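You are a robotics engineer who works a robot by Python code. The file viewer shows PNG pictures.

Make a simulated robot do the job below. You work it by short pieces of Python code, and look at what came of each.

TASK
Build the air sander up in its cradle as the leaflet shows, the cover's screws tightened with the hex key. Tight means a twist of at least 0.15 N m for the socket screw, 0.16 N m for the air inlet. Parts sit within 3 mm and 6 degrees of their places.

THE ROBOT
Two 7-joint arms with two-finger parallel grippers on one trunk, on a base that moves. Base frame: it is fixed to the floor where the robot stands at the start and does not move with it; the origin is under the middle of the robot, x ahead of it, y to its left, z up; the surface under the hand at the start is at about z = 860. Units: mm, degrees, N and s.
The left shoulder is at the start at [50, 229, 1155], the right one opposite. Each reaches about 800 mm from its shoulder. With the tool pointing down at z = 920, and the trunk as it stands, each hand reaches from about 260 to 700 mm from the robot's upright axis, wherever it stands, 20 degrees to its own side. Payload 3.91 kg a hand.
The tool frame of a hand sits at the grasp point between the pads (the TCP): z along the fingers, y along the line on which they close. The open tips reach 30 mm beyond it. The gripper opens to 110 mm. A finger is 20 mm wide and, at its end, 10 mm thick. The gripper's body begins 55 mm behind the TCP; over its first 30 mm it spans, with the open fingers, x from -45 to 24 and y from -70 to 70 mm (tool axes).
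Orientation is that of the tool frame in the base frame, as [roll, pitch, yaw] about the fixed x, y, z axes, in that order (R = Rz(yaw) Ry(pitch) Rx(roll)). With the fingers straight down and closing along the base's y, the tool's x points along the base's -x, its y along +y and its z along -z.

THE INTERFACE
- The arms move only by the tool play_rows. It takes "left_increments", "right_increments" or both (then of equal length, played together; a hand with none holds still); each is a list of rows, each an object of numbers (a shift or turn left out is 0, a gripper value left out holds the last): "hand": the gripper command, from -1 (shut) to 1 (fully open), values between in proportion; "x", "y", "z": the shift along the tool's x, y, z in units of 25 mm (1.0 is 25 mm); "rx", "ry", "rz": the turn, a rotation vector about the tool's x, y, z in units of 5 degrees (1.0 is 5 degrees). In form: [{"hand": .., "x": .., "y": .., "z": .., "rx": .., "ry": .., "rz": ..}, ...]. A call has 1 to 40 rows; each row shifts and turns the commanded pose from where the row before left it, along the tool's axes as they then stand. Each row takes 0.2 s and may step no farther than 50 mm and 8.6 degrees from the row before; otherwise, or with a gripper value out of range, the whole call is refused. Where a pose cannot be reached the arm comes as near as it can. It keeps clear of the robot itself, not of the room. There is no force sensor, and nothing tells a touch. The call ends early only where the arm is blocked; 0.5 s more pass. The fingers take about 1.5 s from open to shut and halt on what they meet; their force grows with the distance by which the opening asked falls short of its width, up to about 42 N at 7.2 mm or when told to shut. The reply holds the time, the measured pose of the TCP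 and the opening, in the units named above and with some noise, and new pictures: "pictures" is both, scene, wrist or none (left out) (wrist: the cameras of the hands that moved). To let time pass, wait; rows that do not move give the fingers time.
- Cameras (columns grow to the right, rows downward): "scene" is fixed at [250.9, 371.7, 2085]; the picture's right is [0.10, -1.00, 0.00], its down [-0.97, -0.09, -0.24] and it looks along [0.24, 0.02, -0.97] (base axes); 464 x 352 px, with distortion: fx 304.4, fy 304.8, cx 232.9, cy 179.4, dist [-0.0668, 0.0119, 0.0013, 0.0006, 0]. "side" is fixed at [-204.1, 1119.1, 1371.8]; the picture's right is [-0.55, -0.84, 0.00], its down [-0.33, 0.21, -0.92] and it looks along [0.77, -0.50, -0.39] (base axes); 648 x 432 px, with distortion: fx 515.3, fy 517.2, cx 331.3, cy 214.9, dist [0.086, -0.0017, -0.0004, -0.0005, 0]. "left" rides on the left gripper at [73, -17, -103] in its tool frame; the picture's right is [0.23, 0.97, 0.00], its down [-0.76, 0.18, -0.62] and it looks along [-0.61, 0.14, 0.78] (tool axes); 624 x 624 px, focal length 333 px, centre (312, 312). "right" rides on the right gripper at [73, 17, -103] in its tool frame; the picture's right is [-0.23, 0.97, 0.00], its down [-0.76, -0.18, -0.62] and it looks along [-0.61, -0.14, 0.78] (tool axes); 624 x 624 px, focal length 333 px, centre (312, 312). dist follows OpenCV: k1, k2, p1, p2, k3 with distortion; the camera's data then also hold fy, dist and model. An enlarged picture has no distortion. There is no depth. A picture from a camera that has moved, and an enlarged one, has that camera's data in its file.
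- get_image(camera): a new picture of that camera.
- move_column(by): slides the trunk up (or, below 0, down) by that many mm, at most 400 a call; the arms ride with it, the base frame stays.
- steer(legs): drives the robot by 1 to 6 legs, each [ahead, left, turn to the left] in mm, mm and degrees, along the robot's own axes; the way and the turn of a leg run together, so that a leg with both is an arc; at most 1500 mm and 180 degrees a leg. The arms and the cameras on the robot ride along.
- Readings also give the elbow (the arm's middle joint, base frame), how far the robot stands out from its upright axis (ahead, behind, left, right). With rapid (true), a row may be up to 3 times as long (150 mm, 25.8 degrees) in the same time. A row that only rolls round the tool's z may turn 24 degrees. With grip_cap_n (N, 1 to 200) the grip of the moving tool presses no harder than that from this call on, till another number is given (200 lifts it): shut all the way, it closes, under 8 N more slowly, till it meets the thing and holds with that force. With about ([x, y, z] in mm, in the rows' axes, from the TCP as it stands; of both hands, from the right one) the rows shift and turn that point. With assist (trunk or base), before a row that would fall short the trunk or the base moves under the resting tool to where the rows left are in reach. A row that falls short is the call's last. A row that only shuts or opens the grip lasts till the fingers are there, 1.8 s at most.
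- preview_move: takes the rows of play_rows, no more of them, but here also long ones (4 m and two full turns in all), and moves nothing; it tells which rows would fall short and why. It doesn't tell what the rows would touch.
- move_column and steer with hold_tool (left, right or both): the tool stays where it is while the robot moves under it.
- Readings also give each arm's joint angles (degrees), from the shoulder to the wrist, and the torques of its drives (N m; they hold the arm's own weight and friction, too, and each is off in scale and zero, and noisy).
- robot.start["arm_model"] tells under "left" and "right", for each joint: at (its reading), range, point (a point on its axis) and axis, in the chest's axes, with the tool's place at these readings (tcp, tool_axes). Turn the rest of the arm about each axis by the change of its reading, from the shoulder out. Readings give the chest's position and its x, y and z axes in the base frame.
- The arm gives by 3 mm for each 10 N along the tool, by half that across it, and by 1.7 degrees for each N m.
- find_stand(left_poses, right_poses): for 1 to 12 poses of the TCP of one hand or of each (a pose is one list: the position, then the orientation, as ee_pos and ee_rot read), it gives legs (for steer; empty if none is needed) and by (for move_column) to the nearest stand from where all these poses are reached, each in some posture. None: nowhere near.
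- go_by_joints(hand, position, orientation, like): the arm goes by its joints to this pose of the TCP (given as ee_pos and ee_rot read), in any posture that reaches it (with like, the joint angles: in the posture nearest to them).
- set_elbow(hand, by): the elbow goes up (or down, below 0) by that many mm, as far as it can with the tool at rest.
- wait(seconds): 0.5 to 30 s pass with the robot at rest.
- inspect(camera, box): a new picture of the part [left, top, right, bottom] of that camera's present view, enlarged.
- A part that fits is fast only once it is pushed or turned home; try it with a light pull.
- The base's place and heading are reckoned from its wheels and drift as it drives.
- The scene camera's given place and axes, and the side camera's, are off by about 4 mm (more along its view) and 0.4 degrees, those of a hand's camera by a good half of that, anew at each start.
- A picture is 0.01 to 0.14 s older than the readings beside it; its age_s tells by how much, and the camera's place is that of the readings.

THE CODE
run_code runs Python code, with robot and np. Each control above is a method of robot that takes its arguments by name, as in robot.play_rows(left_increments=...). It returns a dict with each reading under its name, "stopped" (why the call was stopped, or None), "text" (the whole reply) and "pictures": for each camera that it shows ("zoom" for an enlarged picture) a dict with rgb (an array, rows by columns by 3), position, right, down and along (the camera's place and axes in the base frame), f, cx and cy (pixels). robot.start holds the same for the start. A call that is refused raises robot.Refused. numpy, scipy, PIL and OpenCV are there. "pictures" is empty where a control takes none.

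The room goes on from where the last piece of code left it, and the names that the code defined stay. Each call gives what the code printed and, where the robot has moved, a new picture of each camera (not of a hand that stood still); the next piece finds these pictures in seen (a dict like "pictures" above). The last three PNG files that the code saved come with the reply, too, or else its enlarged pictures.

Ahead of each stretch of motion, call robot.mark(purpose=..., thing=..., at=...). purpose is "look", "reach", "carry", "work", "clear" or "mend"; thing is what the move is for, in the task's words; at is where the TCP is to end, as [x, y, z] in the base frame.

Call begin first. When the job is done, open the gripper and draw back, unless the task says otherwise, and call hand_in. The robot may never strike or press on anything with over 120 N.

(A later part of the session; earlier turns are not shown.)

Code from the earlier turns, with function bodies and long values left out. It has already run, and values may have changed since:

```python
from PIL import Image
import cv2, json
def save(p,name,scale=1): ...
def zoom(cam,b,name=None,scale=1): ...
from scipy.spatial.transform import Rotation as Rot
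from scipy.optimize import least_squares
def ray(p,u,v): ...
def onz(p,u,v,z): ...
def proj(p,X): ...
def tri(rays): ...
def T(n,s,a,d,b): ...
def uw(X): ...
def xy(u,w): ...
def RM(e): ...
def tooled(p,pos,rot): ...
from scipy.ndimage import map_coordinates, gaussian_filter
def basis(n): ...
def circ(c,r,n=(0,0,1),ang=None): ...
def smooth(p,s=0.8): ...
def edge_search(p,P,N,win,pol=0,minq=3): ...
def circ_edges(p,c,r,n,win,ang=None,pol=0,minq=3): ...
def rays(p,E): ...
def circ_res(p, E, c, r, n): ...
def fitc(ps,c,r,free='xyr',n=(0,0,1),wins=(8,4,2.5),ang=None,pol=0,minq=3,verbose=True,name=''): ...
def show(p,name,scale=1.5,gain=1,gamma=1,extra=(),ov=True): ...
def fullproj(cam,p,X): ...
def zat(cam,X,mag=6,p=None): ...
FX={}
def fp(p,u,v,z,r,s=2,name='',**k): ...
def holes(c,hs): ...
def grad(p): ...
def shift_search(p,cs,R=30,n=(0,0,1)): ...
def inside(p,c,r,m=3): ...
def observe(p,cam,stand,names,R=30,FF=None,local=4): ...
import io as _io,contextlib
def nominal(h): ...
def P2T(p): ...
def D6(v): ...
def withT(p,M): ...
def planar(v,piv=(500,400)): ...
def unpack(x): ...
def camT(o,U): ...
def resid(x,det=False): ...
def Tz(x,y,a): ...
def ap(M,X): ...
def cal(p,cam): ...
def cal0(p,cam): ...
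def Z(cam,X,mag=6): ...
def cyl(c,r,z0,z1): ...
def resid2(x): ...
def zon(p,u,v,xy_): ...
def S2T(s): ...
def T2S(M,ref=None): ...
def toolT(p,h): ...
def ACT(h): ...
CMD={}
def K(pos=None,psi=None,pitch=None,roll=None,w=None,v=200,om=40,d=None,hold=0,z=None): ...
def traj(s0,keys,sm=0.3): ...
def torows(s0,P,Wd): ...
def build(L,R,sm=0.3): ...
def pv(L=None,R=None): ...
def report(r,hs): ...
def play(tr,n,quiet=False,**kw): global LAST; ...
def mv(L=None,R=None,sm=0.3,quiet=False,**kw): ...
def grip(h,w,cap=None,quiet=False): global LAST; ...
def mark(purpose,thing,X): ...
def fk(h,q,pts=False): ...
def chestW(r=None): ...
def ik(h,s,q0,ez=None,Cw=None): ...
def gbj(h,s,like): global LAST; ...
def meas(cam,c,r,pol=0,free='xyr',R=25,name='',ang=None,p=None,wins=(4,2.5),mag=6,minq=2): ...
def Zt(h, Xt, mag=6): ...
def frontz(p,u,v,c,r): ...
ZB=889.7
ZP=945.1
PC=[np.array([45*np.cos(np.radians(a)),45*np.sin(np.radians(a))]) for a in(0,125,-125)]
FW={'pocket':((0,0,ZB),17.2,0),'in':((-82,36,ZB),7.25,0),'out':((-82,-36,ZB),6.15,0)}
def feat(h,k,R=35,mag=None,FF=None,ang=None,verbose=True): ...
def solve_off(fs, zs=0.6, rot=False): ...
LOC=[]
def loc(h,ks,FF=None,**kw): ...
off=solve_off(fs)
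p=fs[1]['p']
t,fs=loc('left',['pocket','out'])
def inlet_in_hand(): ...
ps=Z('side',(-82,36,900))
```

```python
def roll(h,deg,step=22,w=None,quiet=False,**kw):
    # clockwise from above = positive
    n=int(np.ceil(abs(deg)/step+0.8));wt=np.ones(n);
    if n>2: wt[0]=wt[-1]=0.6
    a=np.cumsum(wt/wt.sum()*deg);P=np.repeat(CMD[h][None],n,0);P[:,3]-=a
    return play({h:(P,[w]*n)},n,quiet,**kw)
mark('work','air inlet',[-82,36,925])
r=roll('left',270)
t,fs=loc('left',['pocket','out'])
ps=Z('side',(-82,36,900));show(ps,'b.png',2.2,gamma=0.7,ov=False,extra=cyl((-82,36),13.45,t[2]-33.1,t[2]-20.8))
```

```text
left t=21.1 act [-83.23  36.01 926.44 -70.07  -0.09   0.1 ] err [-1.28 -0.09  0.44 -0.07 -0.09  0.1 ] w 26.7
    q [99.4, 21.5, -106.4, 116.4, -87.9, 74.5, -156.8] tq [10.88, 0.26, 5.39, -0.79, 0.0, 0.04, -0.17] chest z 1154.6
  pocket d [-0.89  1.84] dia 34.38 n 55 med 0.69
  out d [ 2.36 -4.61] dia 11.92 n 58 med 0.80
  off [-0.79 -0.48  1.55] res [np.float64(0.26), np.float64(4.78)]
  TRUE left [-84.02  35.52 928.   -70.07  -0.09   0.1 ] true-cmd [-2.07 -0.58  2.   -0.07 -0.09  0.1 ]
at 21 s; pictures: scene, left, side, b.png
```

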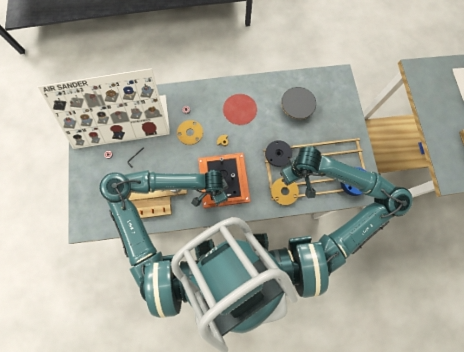

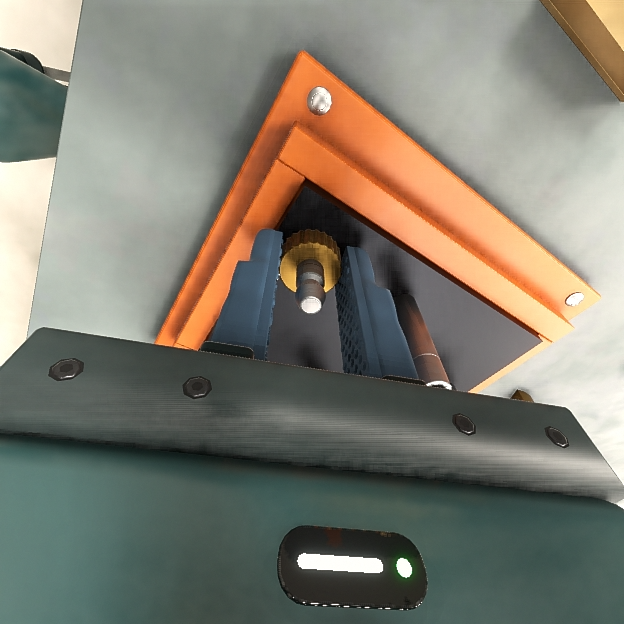

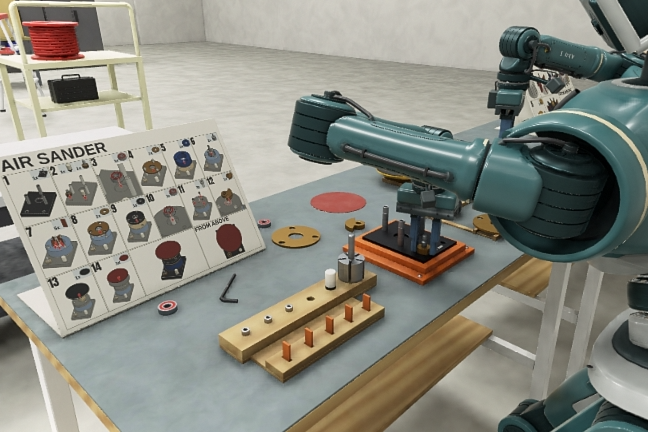

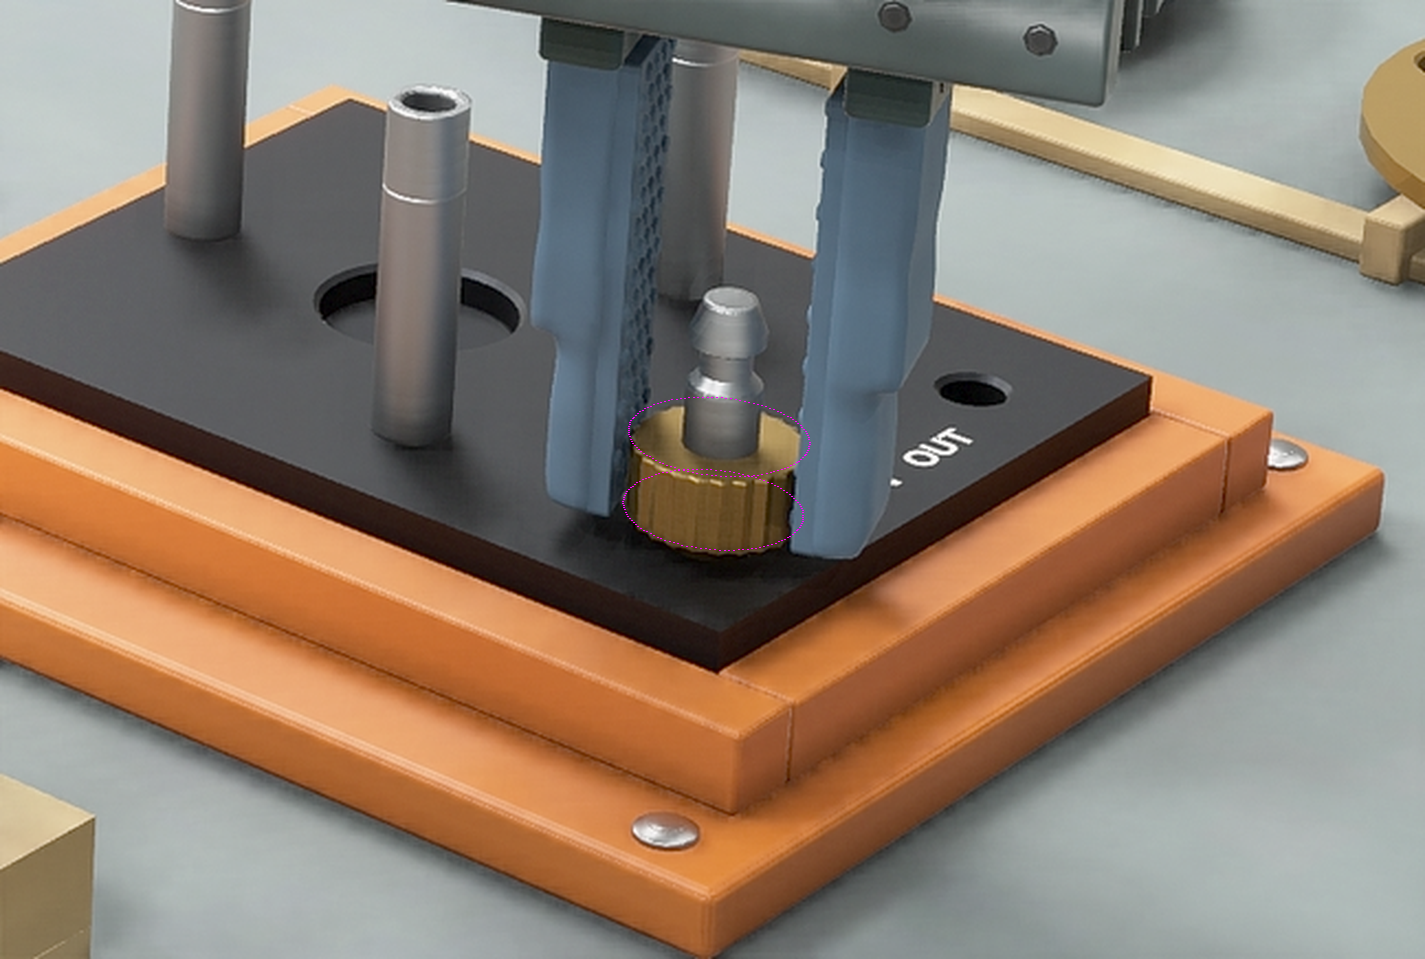

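```python
def inlet_h(z0):
    ps=Z('side',(-82,36,900));c=np.array([-82,36,z0+36.3])
    c1=c+0;sh=shift_search(ps,[(c,3.5)],8);c1=onz(ps,*(proj(ps,c)+sh),c[2])
    c2,r2,_=fitc(ps,c1,3.5,wins=(3,2),verbose=False);z,lat=zon(ps,*proj(ps,c2),(-82,36));print('inlet knurl bottom %.2f gap %.2f lat %.2f r %.2f'%(z-36.3,z-36.3-ZB,lat,r2));return ps,z-36.3
ps,z0=inlet_h(894)
pv(L=[K(psi=250),K(psi=-75)])
grip('left',38,quiet=True)
roll('left',-320,step=24,quiet=True)
mv(L=[K(d=(0,0,-1.5),w=0,hold=0.2),K(hold=0.4)],sm=0.01,quiet=True)
r=roll('left',320,step=24)
ps,z0=inlet_h(z0-1.2);show(ps,'b.png',1.6,gamma=0.7)
```

```text
inlet knurl bottom 893.71 gap 4.01 lat -0.30 r 4.02
83 rows: every row is in reach
left t=30.2 act [-82.72  35.99 923.78 -69.79   0.13  -0.2 ] err [-0.77 -0.11 -0.72  0.21  0.13 -0.2 ] w 25.8
    q [98.6, 21.3, -107.2, 116.1, -88.6, 74.0, -156.6] tq [14.68, -0.41, 8.67, -0.96, -0.05, -0.16, -0.06] chest z 1157.9
inlet knurl bottom 893.06 gap 3.36 lat -0.45 r 3.98
at 30 s; pictures: scene, left, side, b.png
```

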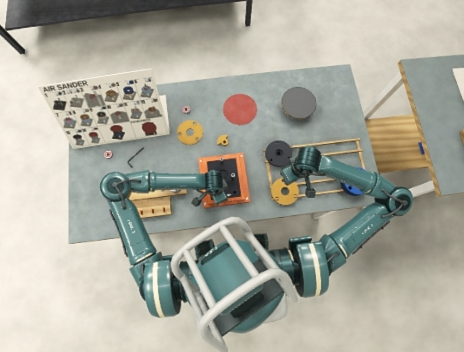

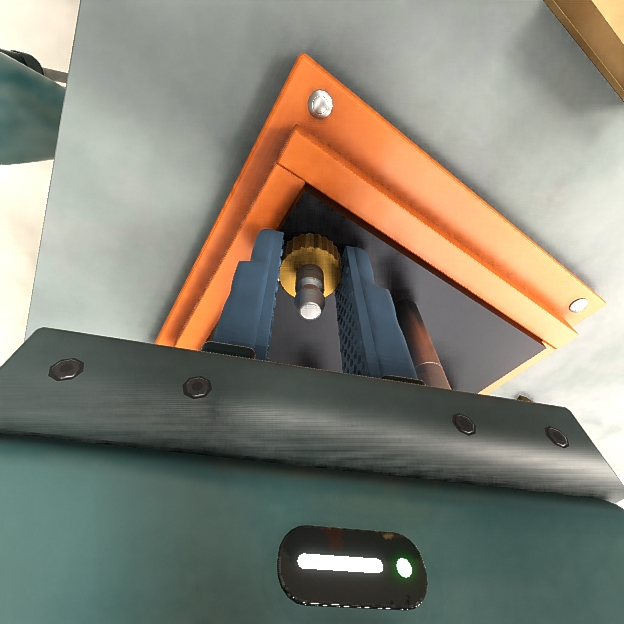

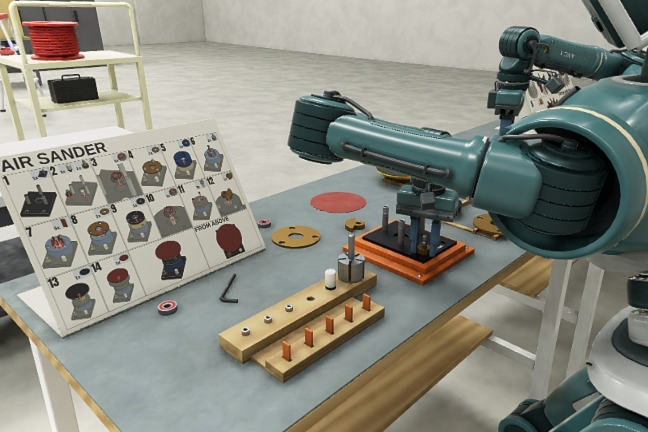

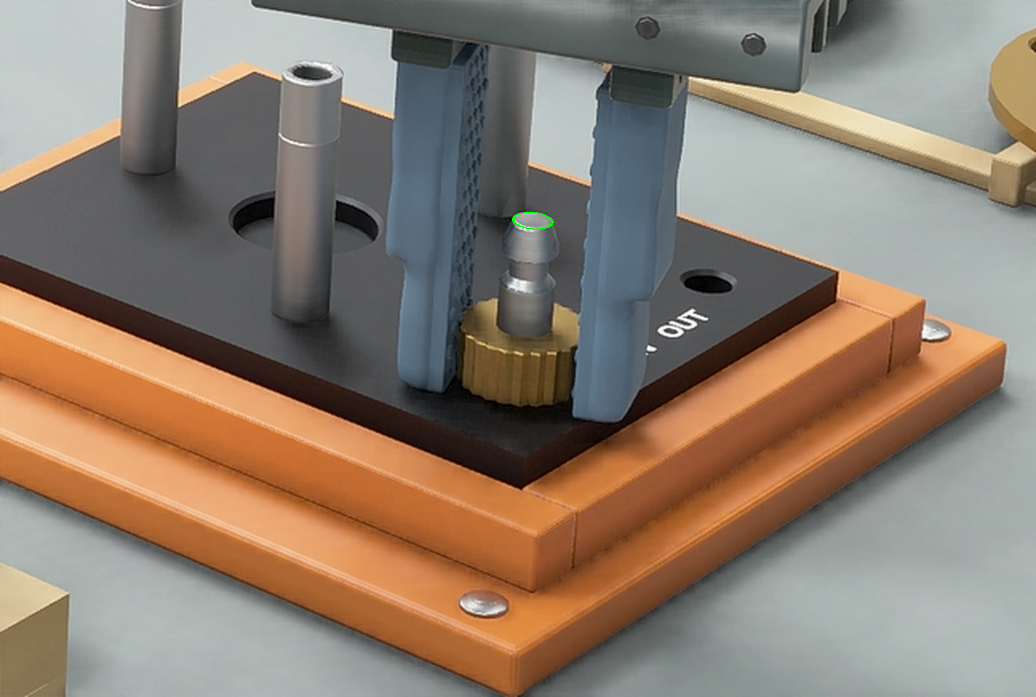

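```python
p0=cal(FX['base'][1],'side');p1=Z('side',(-30,0,915))
def warp_to(pa,pb):
    # resample pa into pb's pixel grid (same camera pose)
    H,W=pb['rgb'].shape[:2];v,u=np.mgrid[0:H,0:W]+.5
    x=(u-pb['cx'])/pb['f']*pa['f']+pa['cx']-.5;y=(v-pb['cy'])/pb['f']*pa['f']+pa['cy']-.5
    return cv2.remap(pa['rgb'],x.astype(np.float32),y.astype(np.float32),cv2.INTER_CUBIC)
def pshift(pa,pb,X,half=14,R=6):
    A=cv2.cvtColor(warp_to(pa,pb),cv2.COLOR_RGB2GRAY).astype(np.float32);B=cv2.cvtColor(pb['rgb'],cv2.COLOR_RGB2GRAY).astype(np.float32)
    u,v=proj(pb,X).astype(int);Tm=A[v-half:v+half,u-half:u+half];S=cv2.matchTemplate(B[v-half-R:v+half+R,u-half-R:u+half+R],Tm,cv2.TM_CCOEFF_NORMED)
    j,i=np.unravel_index(S.argmax(),S.shape);
    sub=lambda a,b,c:0.5*(a-c)/(a-2*b+c)
    dx=i-R+(sub(*S[j,i-1:i+2]) if 0<i<2*R else 0);dy=j-R+(sub(*S[j-1:j+2,i]) if 0<j<2*R else 0)
    mm=((np.array(X)-pb['position'])@pb['along'])/pb['f'];return np.array([dx,dy])*mm,S.max()
for n,X in(('post0',(*PC[0],ZP)),('post1',(*PC[1],ZP)),('out',(-82,-36,ZB)),('corner NL',(-103,58,ZB)),('corner NR',(-103,-58,ZB)),('corner FL',(58,58,ZB)),('bolt',(-118,82,868))):
    try: print(n,pshift(p0,p1,np.array(X,float)))
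    except Exception as e: print(n,'x')
a=Z('side',(-82,36,900));im=Image.fromarray(a['rgb']).crop((230,110,470,330));im=np.array(im.resize((960,880),Image.LANCZOS))/255;Image.fromarray((im**0.55*255).astype(np.uint8)).save('a.png')
show(Zt('left',(0,0,25),4),'b.png',1.4,gamma=0.6)
```

```text
post0 (array([ 0.158, -0.067]), np.float32(0.97430485))
post1 (array([ 0.335, -0.323]), np.float32(0.9735462))
out (array([ 0.693, -0.45 ]), np.float32(0.9416273))
corner NL (array([-0.652,  0.324]), np.float32(0.95277625))
corner NR (array([ 0.356, -0.541]), np.float32(0.97901434))
corner FL (array([0.42, 0.11]), np.float32(0.99296045))
bolt x
at 30 s; pictures: a.png, b.png
```

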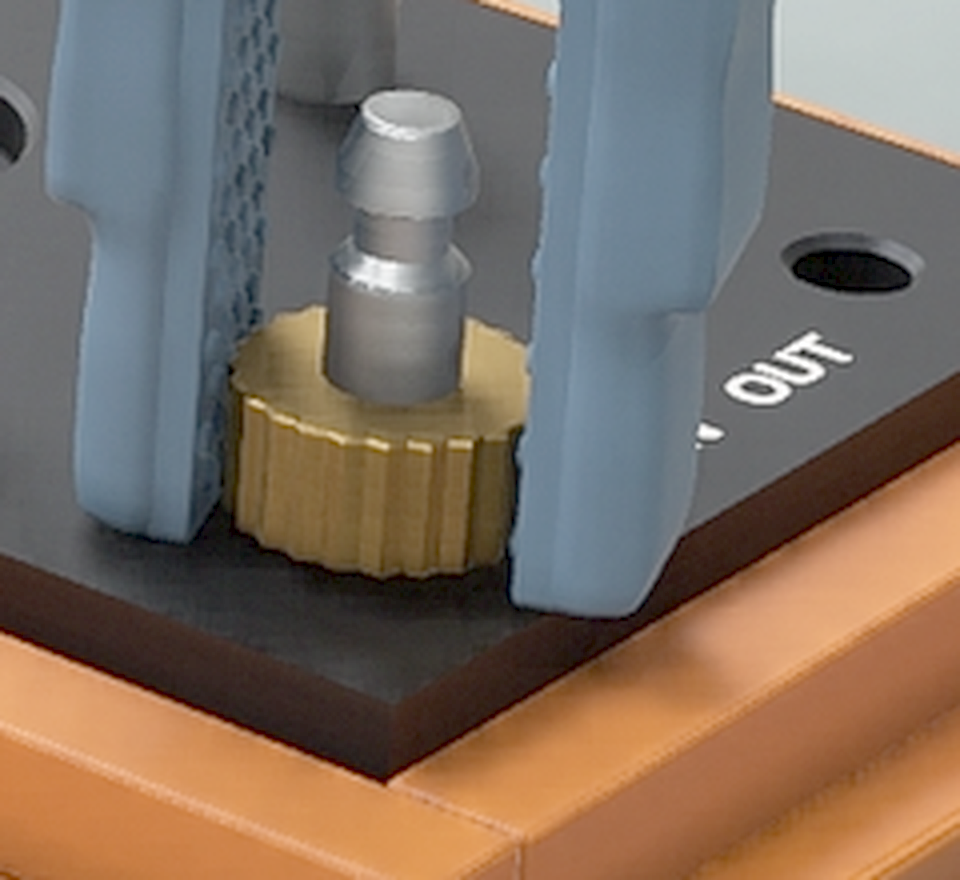

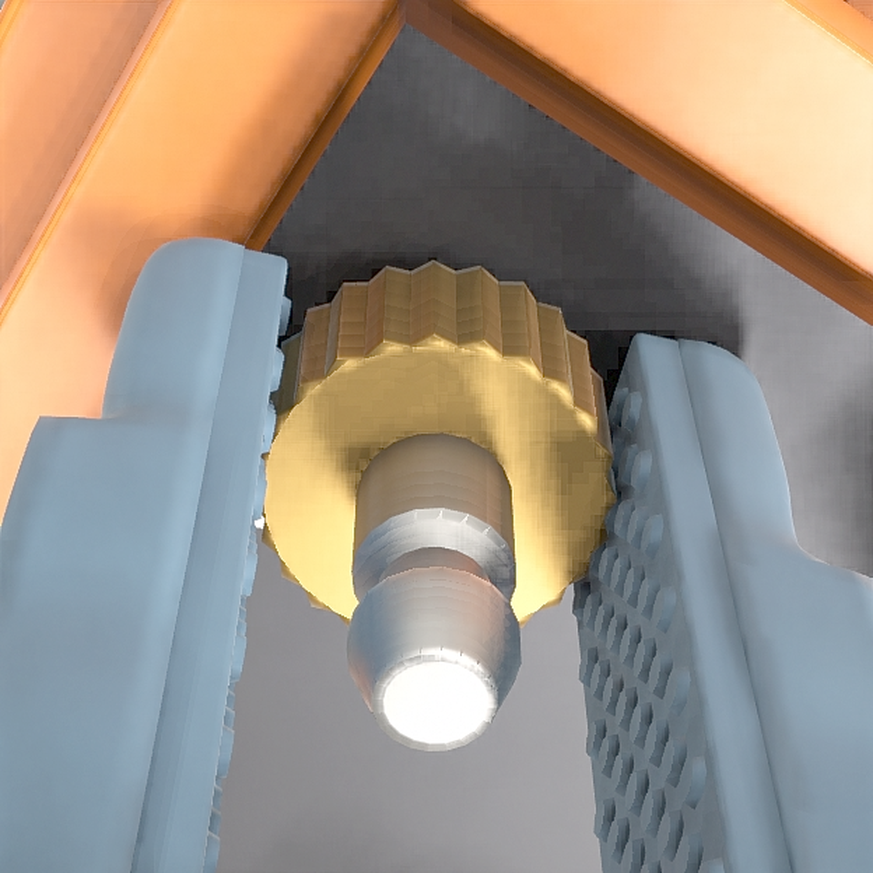

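```python
def screw(h,deg,dz,step=24,w=None,quiet=False,**kw):
    n=int(np.ceil(abs(deg)/step+0.8));wt=np.ones(n)
    if n>2: wt[0]=wt[-1]=0.6
    a=np.cumsum(wt/wt.sum());P=np.repeat(CMD[h][None],n,0);P[:,3]-=a*deg;P[:,2]+=a*dz
    try: return play({h:(P,[w]*n)},n,quiet,**kw)
    except robot.Refused as e:
        print('refused:',e)
        P[:,2]=CMD[h][2]+dz;P=np.concatenate([[CMD[h]+[0,0,dz,0,0,0]],P]);return play({h:(P,[w]*(n+1))},n+1,quiet,**kw)
r=grip('left',38)
ps,z0=inlet_h(z0)
print(pshift(p0,Z('side',(-30,0,915)),np.array((-82,-36,ZB))))
roll('left',-320,step=24,quiet=True)
r=grip('left',0)
r=screw('left',320,-1.6)
ps,z0=inlet_h(z0-1.2);print(pshift(p0,Z('side',(-30,0,915)),np.array((-82,-36,ZB))))
```

```text
left t=31.5 act [-82.26  36.   923.15 -69.81   0.15  -0.21] err [-0.31 -0.1  -1.35  0.19  0.15 -0.21] w 37.9
    q [98.6, 21.3, -107.1, 116.1, -88.5, 74.0, -156.6] tq [11.68, -0.14, 5.89, -0.82, 0.01, -0.01, -0.03] chest z 1157.9
inlet knurl bottom 892.54 gap 2.84 lat -0.50 r 4.07
(array([1.025, 0.067]), np.float32(0.76938987))
left t=36.4 act [-81.6   35.69 923.35 250.39  -0.09   0.13] err [ 0.35 -0.41 -1.15  0.39 -0.09  0.13] w 26.1
    q [104.5, 19.6, -112.5, 116.5, -85.2, 68.3, 163.5] tq [11.77, 0.3, 5.62, -0.9, 0.08, 0.06, -0.09] chest z 1154.3
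left t=39.8 act [-81.91  34.99 922.09 -69.96   0.11   0.1 ] err [ 0.04 -1.11 -0.81  0.04  0.11  0.1 ] w 26.1
    q [99.6, 21.1, -107.5, 116.4, -88.2, 73.7, -156.5] tq [11.12, -0.79, 5.58, 0.51, 0.5, -0.21, -0.07] chest z 1154.5
inlet knurl bottom 891.52 gap 1.82 lat -0.55 r 3.95
(array([ 0.696, -0.095]), np.float32(0.9413516))
at 40 s; pictures: scene, side, 208_zoom.png, 214_zoom.png, 215_zoom.png
```

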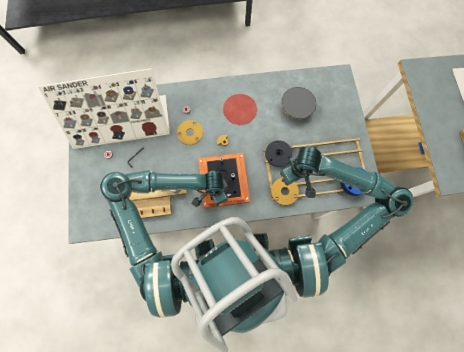

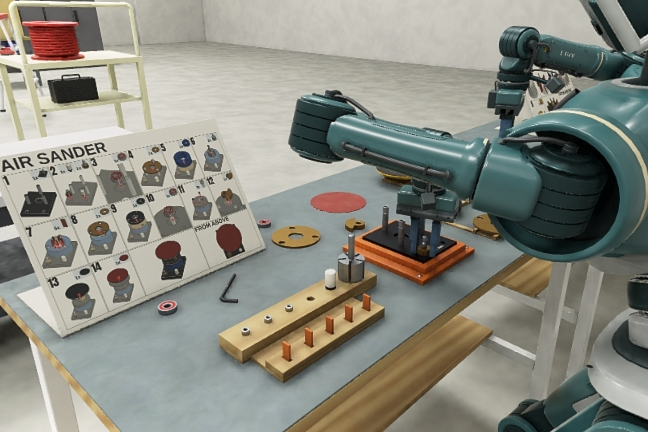

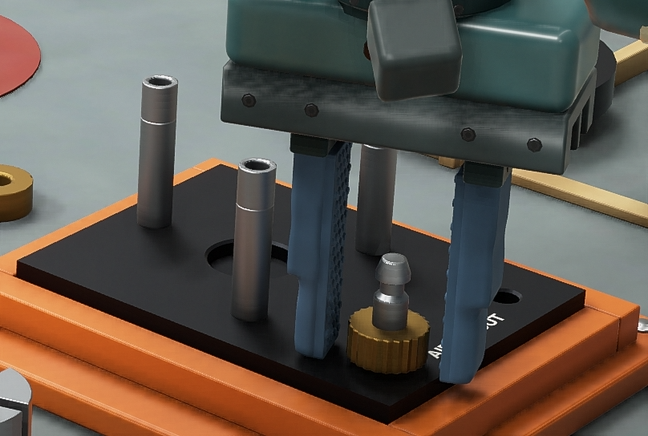

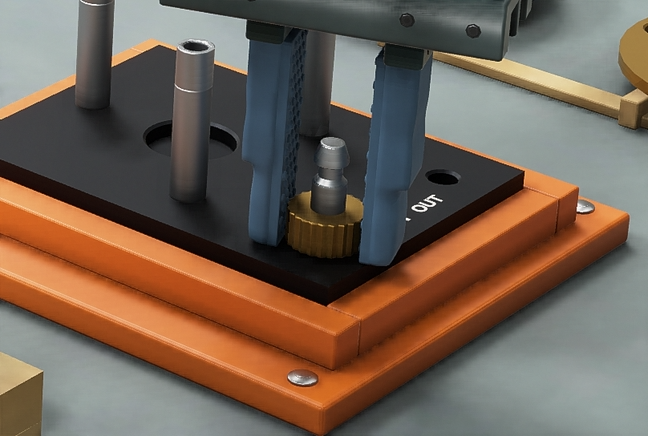

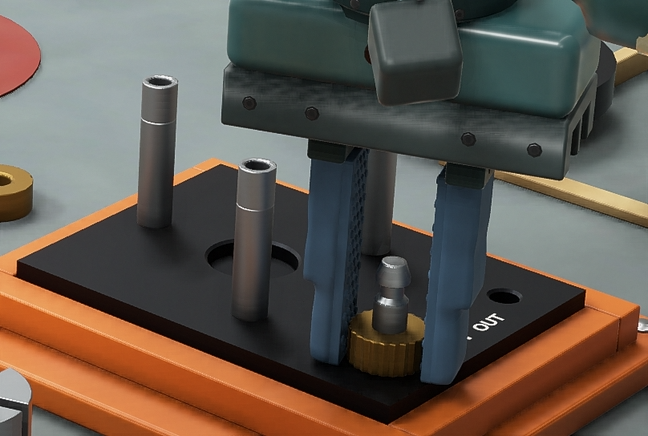

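```python
def crop(p,X,half,scale=2,gamma=0.7,extra=(),ov=False):
    show(p,'_t.jpg',scale,gamma=gamma,extra=extra,ov=ov);im=Image.open('_t.jpg');u,v=proj(p,np.array(X,float))*scale;hw,hh=(half if isinstance(half,tuple) else (half,half))
    return im.crop((int(u-hw),int(v-hh),int(u+hw),int(v+hh)))
def sheet(ims,name='a.png'):
    W=sum(i.width for i in ims);H=max(i.height for i in ims);S=Image.new('RGB',(W,H));x=0
    for i in ims: S.paste(i,(x,0));x+=i.width
    S.save(name)
grip('left',38,quiet=True)
screw('left',-320,1.3,quiet=True)
grip('left',0,quiet=True)
r=screw('left',320,-1.5)
ps,z0=inlet_h(z0-1.0);sheet([crop(ps,(-82,36,903),200,3)])
```

```text
left t=48.7 act [-82.68  35.64 922.86 -70.22  -0.23  -0.09] err [-0.73 -0.46  0.16 -0.22 -0.23 -0.09] w 26.2
    q [98.5, 21.6, -106.9, 116.4, -89.0, 73.9, -156.9] tq [10.81, -0.07, 5.89, 0.4, 0.62, 0.16, -0.17] chest z 1157.2
inlet knurl bottom 890.19 gap 0.49 lat -0.36 r 3.91
at 49 s; pictures: scene, side, a.png
```

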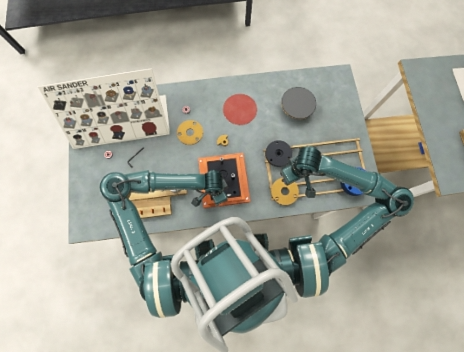

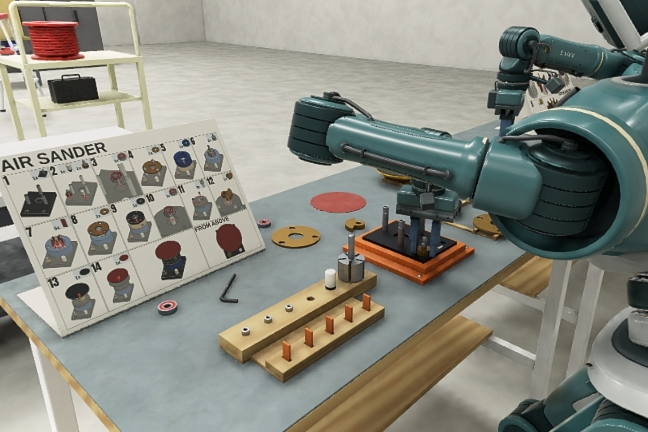

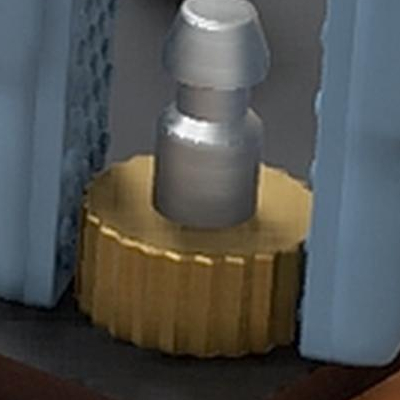

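```python
def knurl_phase():
    pt=Zt('left',(0,0,20))
    with contextlib.redirect_stdout(_io.StringIO()):
        ck,rk,_=meas('left',(0,0,20),12.55,p=pt,R=30,wins=(6,3),pol=-1)
    a=np.arange(-65,50,0.5);im=smooth(pt).sum(-1)
    prof=0
    for dz in(3,5,7):
        P=proj(pt,circ(ck+[0,0,dz],13.0,ang=a));prof=prof+map_coordinates(im,[P[:,1]-.5,P[:,0]-.5],order=1)
    g=np.abs(np.gradient(prof));prof=prof-gaussian_filter(prof,20)
    ph=np.degrees(np.angle((prof*np.hanning(len(a))*np.exp(-1j*24*np.radians(a))).sum()))/24
    return ph,pt
grip('left',38,quiet=True)
screw('left',-240,0.8,quiet=True)
r=grip('left',0)
ph,pt=knurl_phase();ims=[crop(pt,(10,0,24),(200,110),1)];print('phase',ph)
for dg in(97,37):
    r=screw('left',dg,-dg/360*1.5)
    ph,pt=knurl_phase();print('phase',ph);ims.append(crop(pt,(10,0,24),(200,110),1))
    if r['left_joint torques'][6]<-0.3: break
ps,z0=inlet_h(z0-0.4);sheet(ims)
```

```text
left t=53.4 act [-82.54  36.12 922.49 170.13  -0.07  -0.02] err [-0.59  0.02 -1.01  0.13 -0.07 -0.02] w 26.4
    q [103.2, 20.1, -110.9, 116.2, -85.4, 70.2, 83.0] tq [11.57, -0.47, 6.29, -0.91, 0.12, -0.58, -0.03] chest z 1153.1
phase 5.697340069960032
left t=54.9 act [-83.4   36.65 923.22  73.14  -0.08   0.04] err [-1.45  0.55  0.12  0.14 -0.08  0.04] w 26.4
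    q [101.4, 20.8, -109.0, 116.3, -86.8, 72.1, -13.8] tq [11.57, 0.63, 6.52, -0.73, 0.0, -0.14, -0.11] chest z 1152.7
phase 3.206095863323812
left t=55.8 act [-82.57  35.95 923.03  35.79  -0.27  -0.06] err [-0.62 -0.15  0.09 -0.21 -0.27 -0.06] w 26.4
    q [100.7, 21.0, -108.6, 116.5, -87.7, 72.6, -50.8] tq [11.13, -0.21, 6.05, 0.69, 0.65, 0.17, -0.11] chest z 1154.1
phase 2.2019019910602062
Traceback (most recent call last):
  File "code37", line 21, in <module>
    ps,z0=inlet_h(z0-0.4);sheet(ims)
          ~~~~~~~^^^^^^^^
  File "code33", line 5, in inlet_h
    c2,r2,_=fitc(ps,c1,3.5,wins=(3,2),verbose=False);z,lat=zon(ps,*proj(ps,c2),(-82,36));print('inlet knurl bottom %.2f gap %.2f lat %.2f r %.2f'%(z-36.3,z-36.3-ZB,lat,r2));return ps,z-36.3
            ~~~~^^^^^^^^^^^^^^^^^^^^^^^^^^^^^^^^^^^^
  File "code12", line 57, in fitc
    s=least_squares(f,v[idx],loss='cauchy',f_scale=max(0.4,w/6));v[idx]=s.x
  File "code12", line 56, in f
    return np.concatenate([circ_res(p,E,u[:3],u[3],n) for p,E in zip(ps,Es) if len(E)])
           ~~~~~~~~~~~~~~^^^^^^^^^^^^^^^^^^^^^^^^^^^^^^^^^^^^^^^^^^^^^^^^^^^^^^^^^^^^^^
ValueError: need at least one array to concatenate
at 56 s; pictures: scene, left, side, 231_zoom.png, 234_zoom.png, 235_zoom.png
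```

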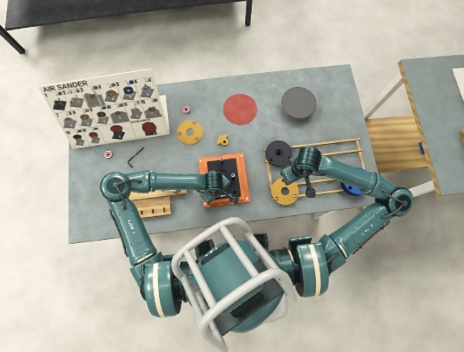

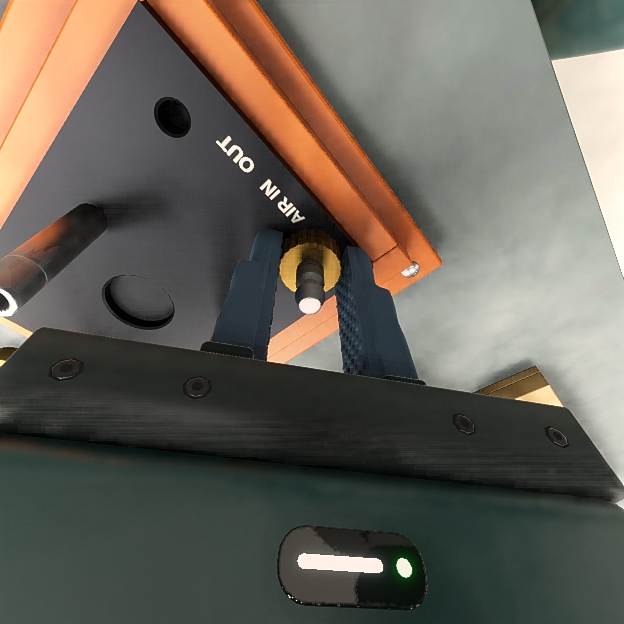

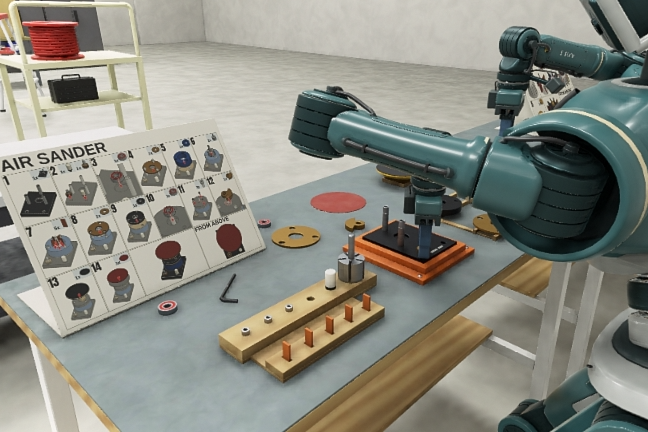

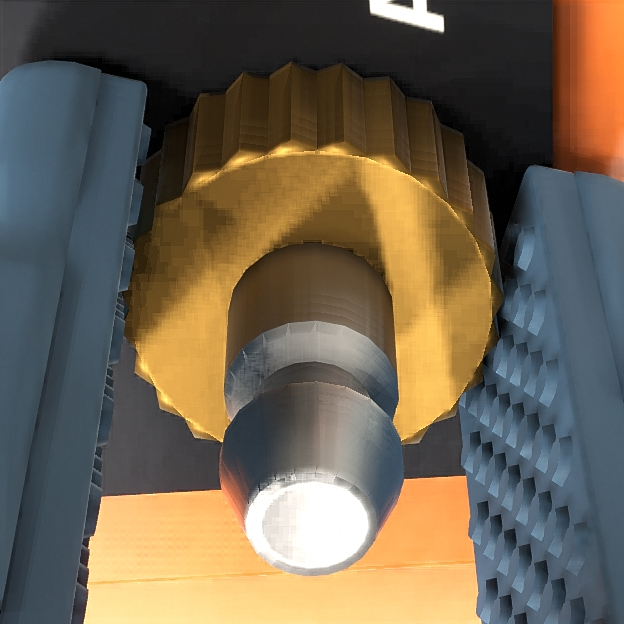

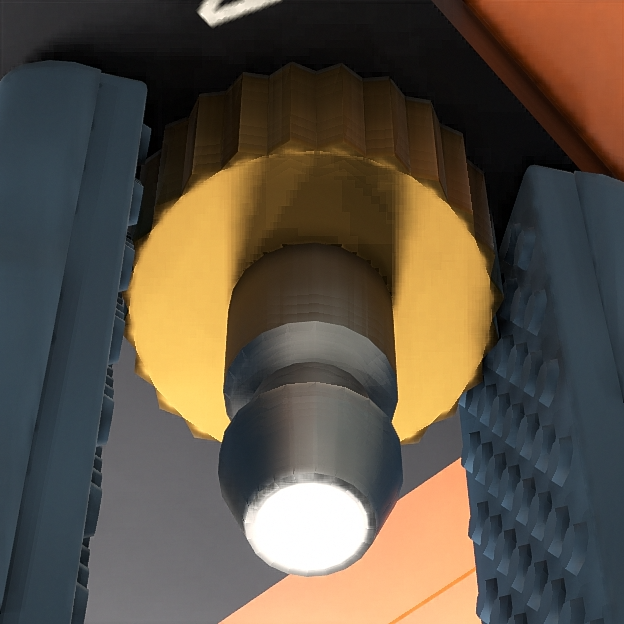

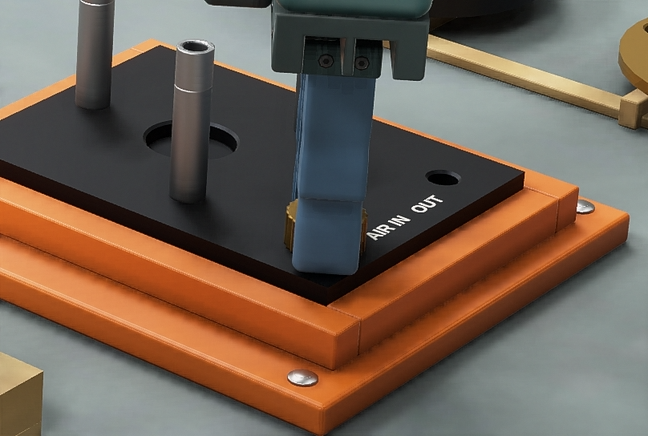

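```python
ims=[crop(pt,(10,0,24),(170,110),1)]
for dg in(52,52):
    r=screw('left',dg,-dg/360*1.5)
    ph,pt=knurl_phase();print('phase',ph);ims.append(crop(pt,(10,0,24),(170,110),1))
    if r['left_joint torques'][6]<-0.3: break
sheet(ims)
```

```text
left t=56.8 act [-81.73  36.44 921.9  -16.05  -0.29   0.07] err [ 0.22  0.34 -0.83 -0.05 -0.29  0.07] w 26.4
    q [99.7, 21.3, -107.8, 116.6, -88.4, 73.2, -102.5] tq [10.93, -0.26, 5.79, 0.44, 0.58, 0.17, -0.18] chest z 1154.2
phase 2.727882057808379
left t=58.0 act [-81.89  36.97 922.18 -67.96   0.17   0.01] err [ 0.06  0.87 -0.33  0.04  0.17  0.01] w 26.2
    q [99.3, 21.3, -107.2, 116.3, -88.1, 74.0, -154.7] tq [11.77, 0.24, 5.84, -0.46, 0.01, -0.02, -0.14] chest z 1154.0
phase 5.528534604490069
at 58 s; pictures: scene, left, side, a.png
```

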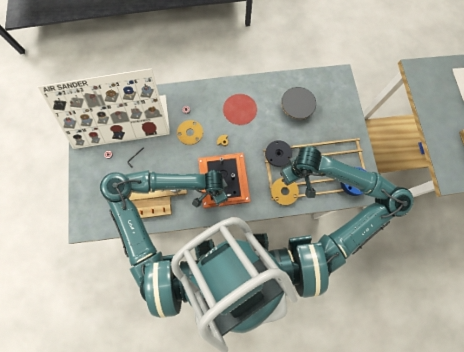

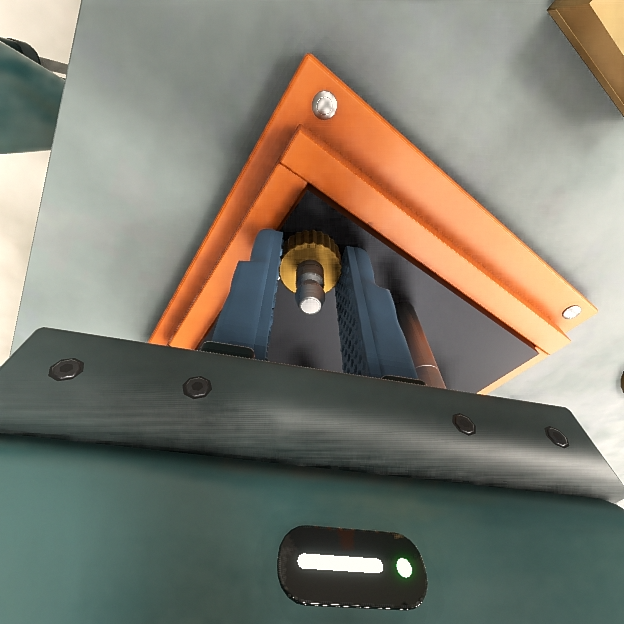

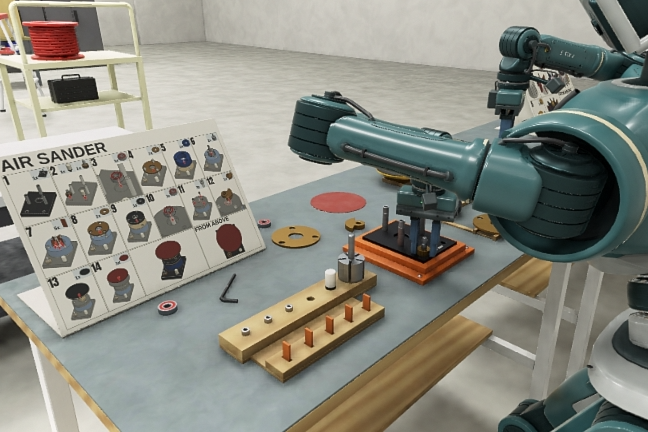

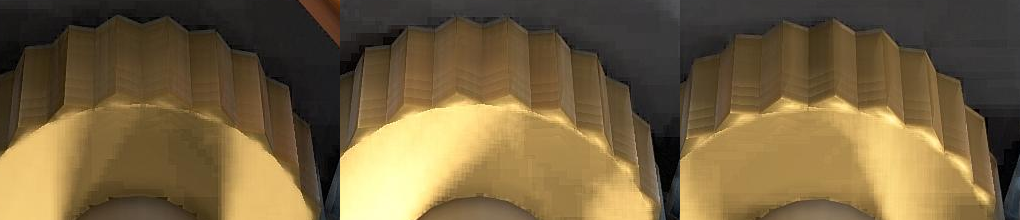

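```python
ps,z0=inlet_h(889.4)
pt=Zt('left',(0,0,20));ck,rk,_=meas('left',(0,0,20),12.55,p=pt,R=30,wins=(6,3),pol=-1)
sheet([crop(ps,(-82,36,903),230,3)])
```

```text
inlet knurl bottom 889.36 gap -0.34 lat -0.34 r 4.01
left  c [-0.55  0.09 20.  ] d [-0.55  0.09  0.  ] dia 25.23 n 78 med 0.45
at 58 s; pictures: a.png
```

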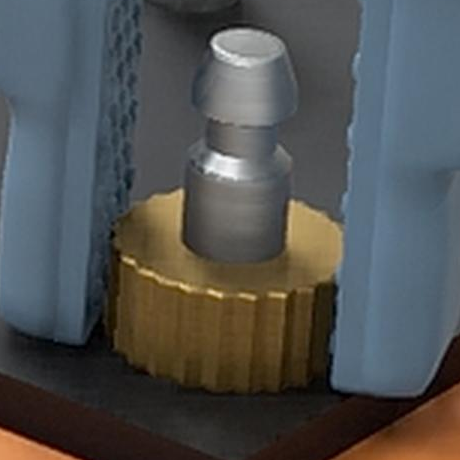

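```python
grip('left',38,quiet=True)
screw('left',-110,0.4,quiet=True)
r=grip('left',0,cap=22)
ph,pt=knurl_phase();ims=[crop(pt,(10,0,24),(170,110),1)]
for dg in(22,22):
    r=screw('left',dg,-0.1,step=12)
    ph,pt=knurl_phase();ims.append(crop(pt,(10,0,24),(170,110),1))
    if r['left_joint torques'][6]<-0.3: break
sheet(ims)
```

```text
left t=61.3 act [-82.65  36.19 922.56  42.08  -0.02   0.12] err [-0.7   0.09 -0.35  0.08 -0.02  0.12] w 25.4
    q [99.7, 21.1, -108.0, 116.1, -87.9, 73.2, -44.8] tq [12.04, 0.3, 6.08, -0.52, 0.02, -0.1, -0.06] chest z 1156.7
left t=62.3 act [-83.76  35.89 922.36  20.49   0.09   0.24] err [-1.81 -0.21 -0.45  0.49  0.09  0.24] w 26.4
    q [100.1, 20.8, -108.1, 116.3, -87.6, 73.1, -66.1] tq [12.15, 0.29, 6.51, -0.44, -0.43, -0.26, -0.22] chest z 1154.3
left t=63.3 act [-82.73  36.42 923.56  -1.59   0.23   0.18] err [-0.78  0.32  0.85  0.41  0.23  0.18] w 26.0
    q [99.4, 21.1, -107.4, 116.2, -87.9, 73.8, -88.4] tq [12.65, -1.2, 7.55, -0.17, -0.22, -0.56, -0.37] chest z 1154.3
at 63 s; pictures: scene, left, side, a.png
```

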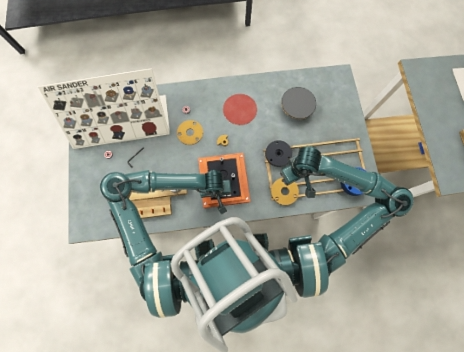

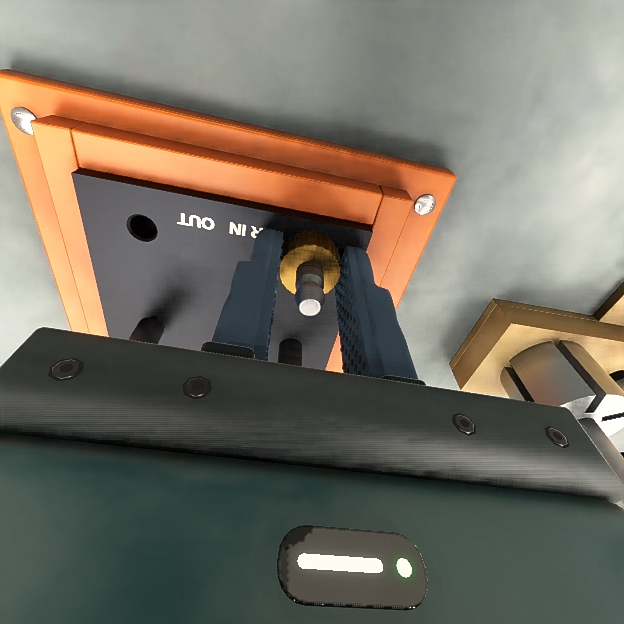

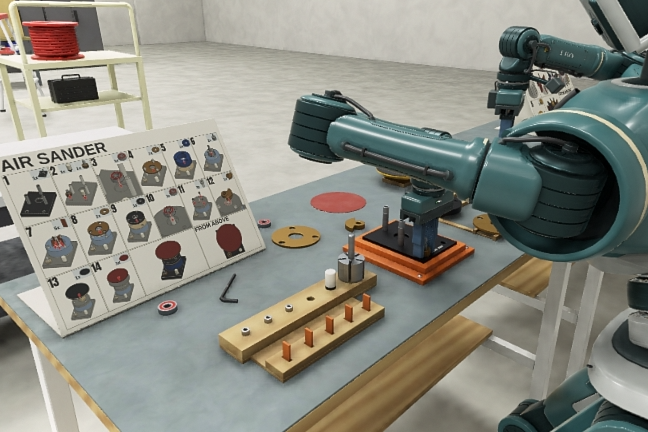

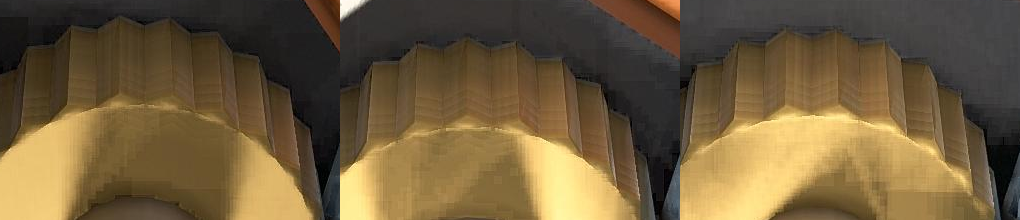

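```python
mark('clear','air inlet',[-82,36,1010])
grip('left',42,quiet=True)
mv(L=[K(z=965,v=120)],quiet=True) if False else None
mark('reach','silencer',[-30,250,926])
r=mv(L=[K(z=965,v=130),K((-75,90,1015),psi=25,om=42),K((-35,235,1015),psi=75,om=42,w=36),K((-30.3,250,985),psi=90,om=42),K(z=926,v=90)])
FW.update({'s0':((-30,440,888.8),6.2,-1),'s1':((-30,395,888.8),6.2,-1),'s2':((-30,350,888.8),6.2,-1),'hole300':((-30,300,881.4),7.5,0)})
t,fs=loc('left',['s1','s2'])
pt=Z('left',(-30,250,900),3.5);pt['position']=pt['position']+(t-ACT('left'))[:3]
show(pt,'a.png',1.2,extra=cyl((-30,250),10,881.4,915))
```

```text
left t=68.0 act [-32.17 250.73 925.84  89.78   0.01   0.19] err [-1.87  0.73 -0.16 -0.22  0.01  0.19] w 36.1
    q [106.7, 58.0, -117.3, 117.8, -88.1, 74.4, -32.9] tq [10.68, -2.47, 6.21, -0.14, 0.14, 0.03, -0.06] chest z 1152.9
  s1 d [2.18 5.48] dia 11.64 n 66 med 0.81
Traceback (most recent call last):
  File "code29", line 31, in loc
    fs=[feat(h,k,FF=FF,**kw) if isinstance(k,str) else k for k in ks];off=solve_off(fs);a=ACT(h);t=a.copy();t[:3]+=off[:3]
        ~~~~^^^^^^^^^^^^^^^^
  File "code29", line 12, in feat
    c2,r2,Es=fitc(p,c1,r,wins=(7,4,2.5),pol=pol,ang=ang,verbose=False,minq=1.5)
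             ~~~~^^^^^^^^^^^^^^^^^^^^^^^^^^^^^^^^^^^^^^^^^^^^^^^^^^^^^^^^^^^^^^
  File "code12", line 57, in fitc
    s=least_squares(f,v[idx],loss='cauchy',f_scale=max(0.4,w/6));v[idx]=s.x
  File "code12", line 56, in f
    return np.concatenate([circ_res(p,E,u[:3],u[3],n) for p,E in zip(ps,Es) if len(E)])
           ~~~~~~~~~~~~~~^^^^^^^^^^^^^^^^^^^^^^^^^^^^^^^^^^^^^^^^^^^^^^^^^^^^^^^^^^^^^^
ValueError: need at least one array to concatenate
at 68 s; pictures: scene, left, side, 263_zoom.png, 266_zoom.png
```

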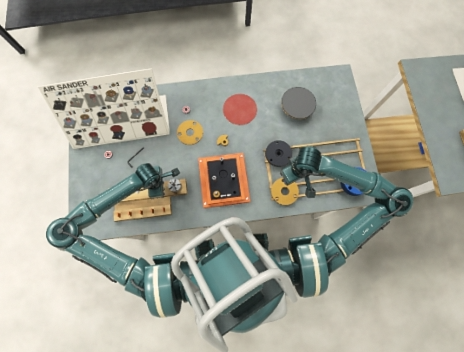

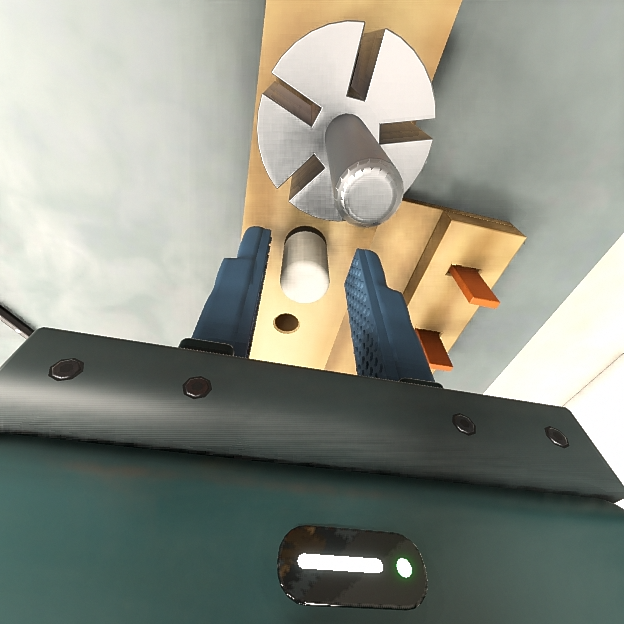

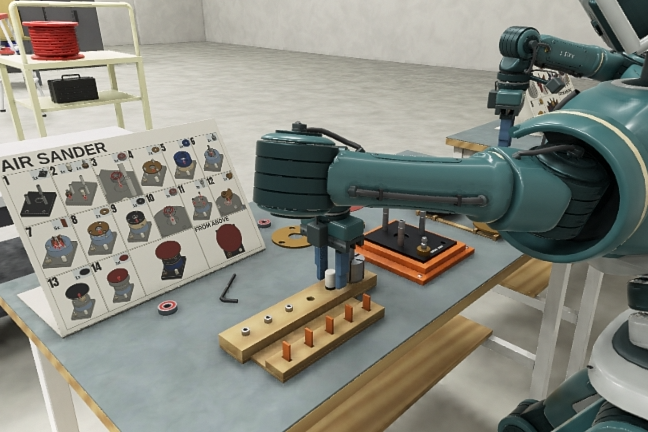

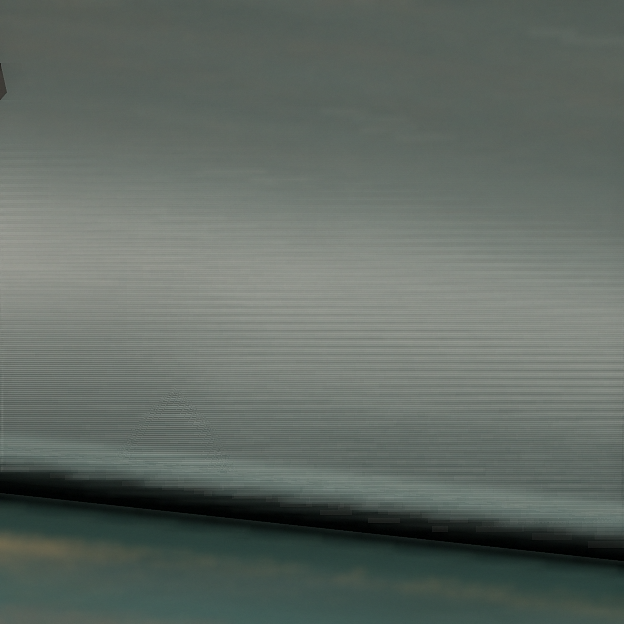

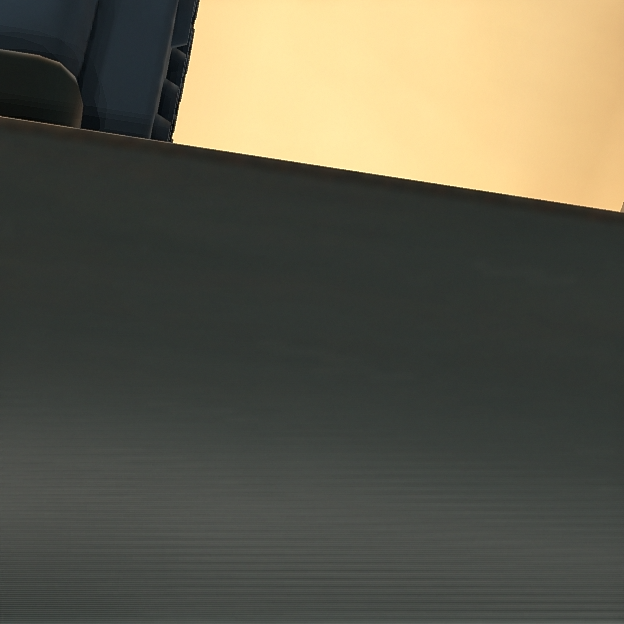

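```python
def vis(h,X,m=4):
    p=cal(robot.get_image(camera=h)['pictures'][h],h);P=np.atleast_2d(proj(p,X))
    lim=328+(P[:,0]-38)*78/527 if h=='left' else 412-(P[:,0]-65)*75/497
    return (P[:,1]<lim-m)&(P[:,1]>m)&(P[:,0]>m)&(P[:,0]<624-m)
f=feat('left','hole300')
pt=Zt('left',(0,0,28),5)
cs,rs,Es=fitc(pt,(0,-1,39.6),10,free='xyr',ang=np.arange(-75,55,2.),wins=(25,10,4),pol=-1,name='band top')
cs2,rs2,Es=fitc(pt,(cs[0],cs[1],44.6),10,free='xyr',ang=np.arange(-75,55,2.),wins=(10,4),pol=1,name='bottom')
pr=Z('left',(-30,195,925),3)
cr,rr,_=fitc(pr,(-31,196,921.4),24.7,wins=(20,8,4),name='rotor')
show(pr,'a.png',1.4);sheet([crop(pt,(0,0,28),300,1,ov=True)],'b.png')
```

```text
hole300 d [-0.29  2.56] dia 15.49 n 109 med 0.30
band top c [-2.17 -1.81 39.6 ] dia 20.10 n 65 med 0.14 in 1.00
bottom c [-1.64 -1.93 44.6 ] dia 19.93 n 65 med 0.17 in 1.00
rotor c [-30.24 196.94 921.4 ] dia 49.16 n 91 med 0.34 in 0.77
at 68 s; pictures: a.png, b.png
```

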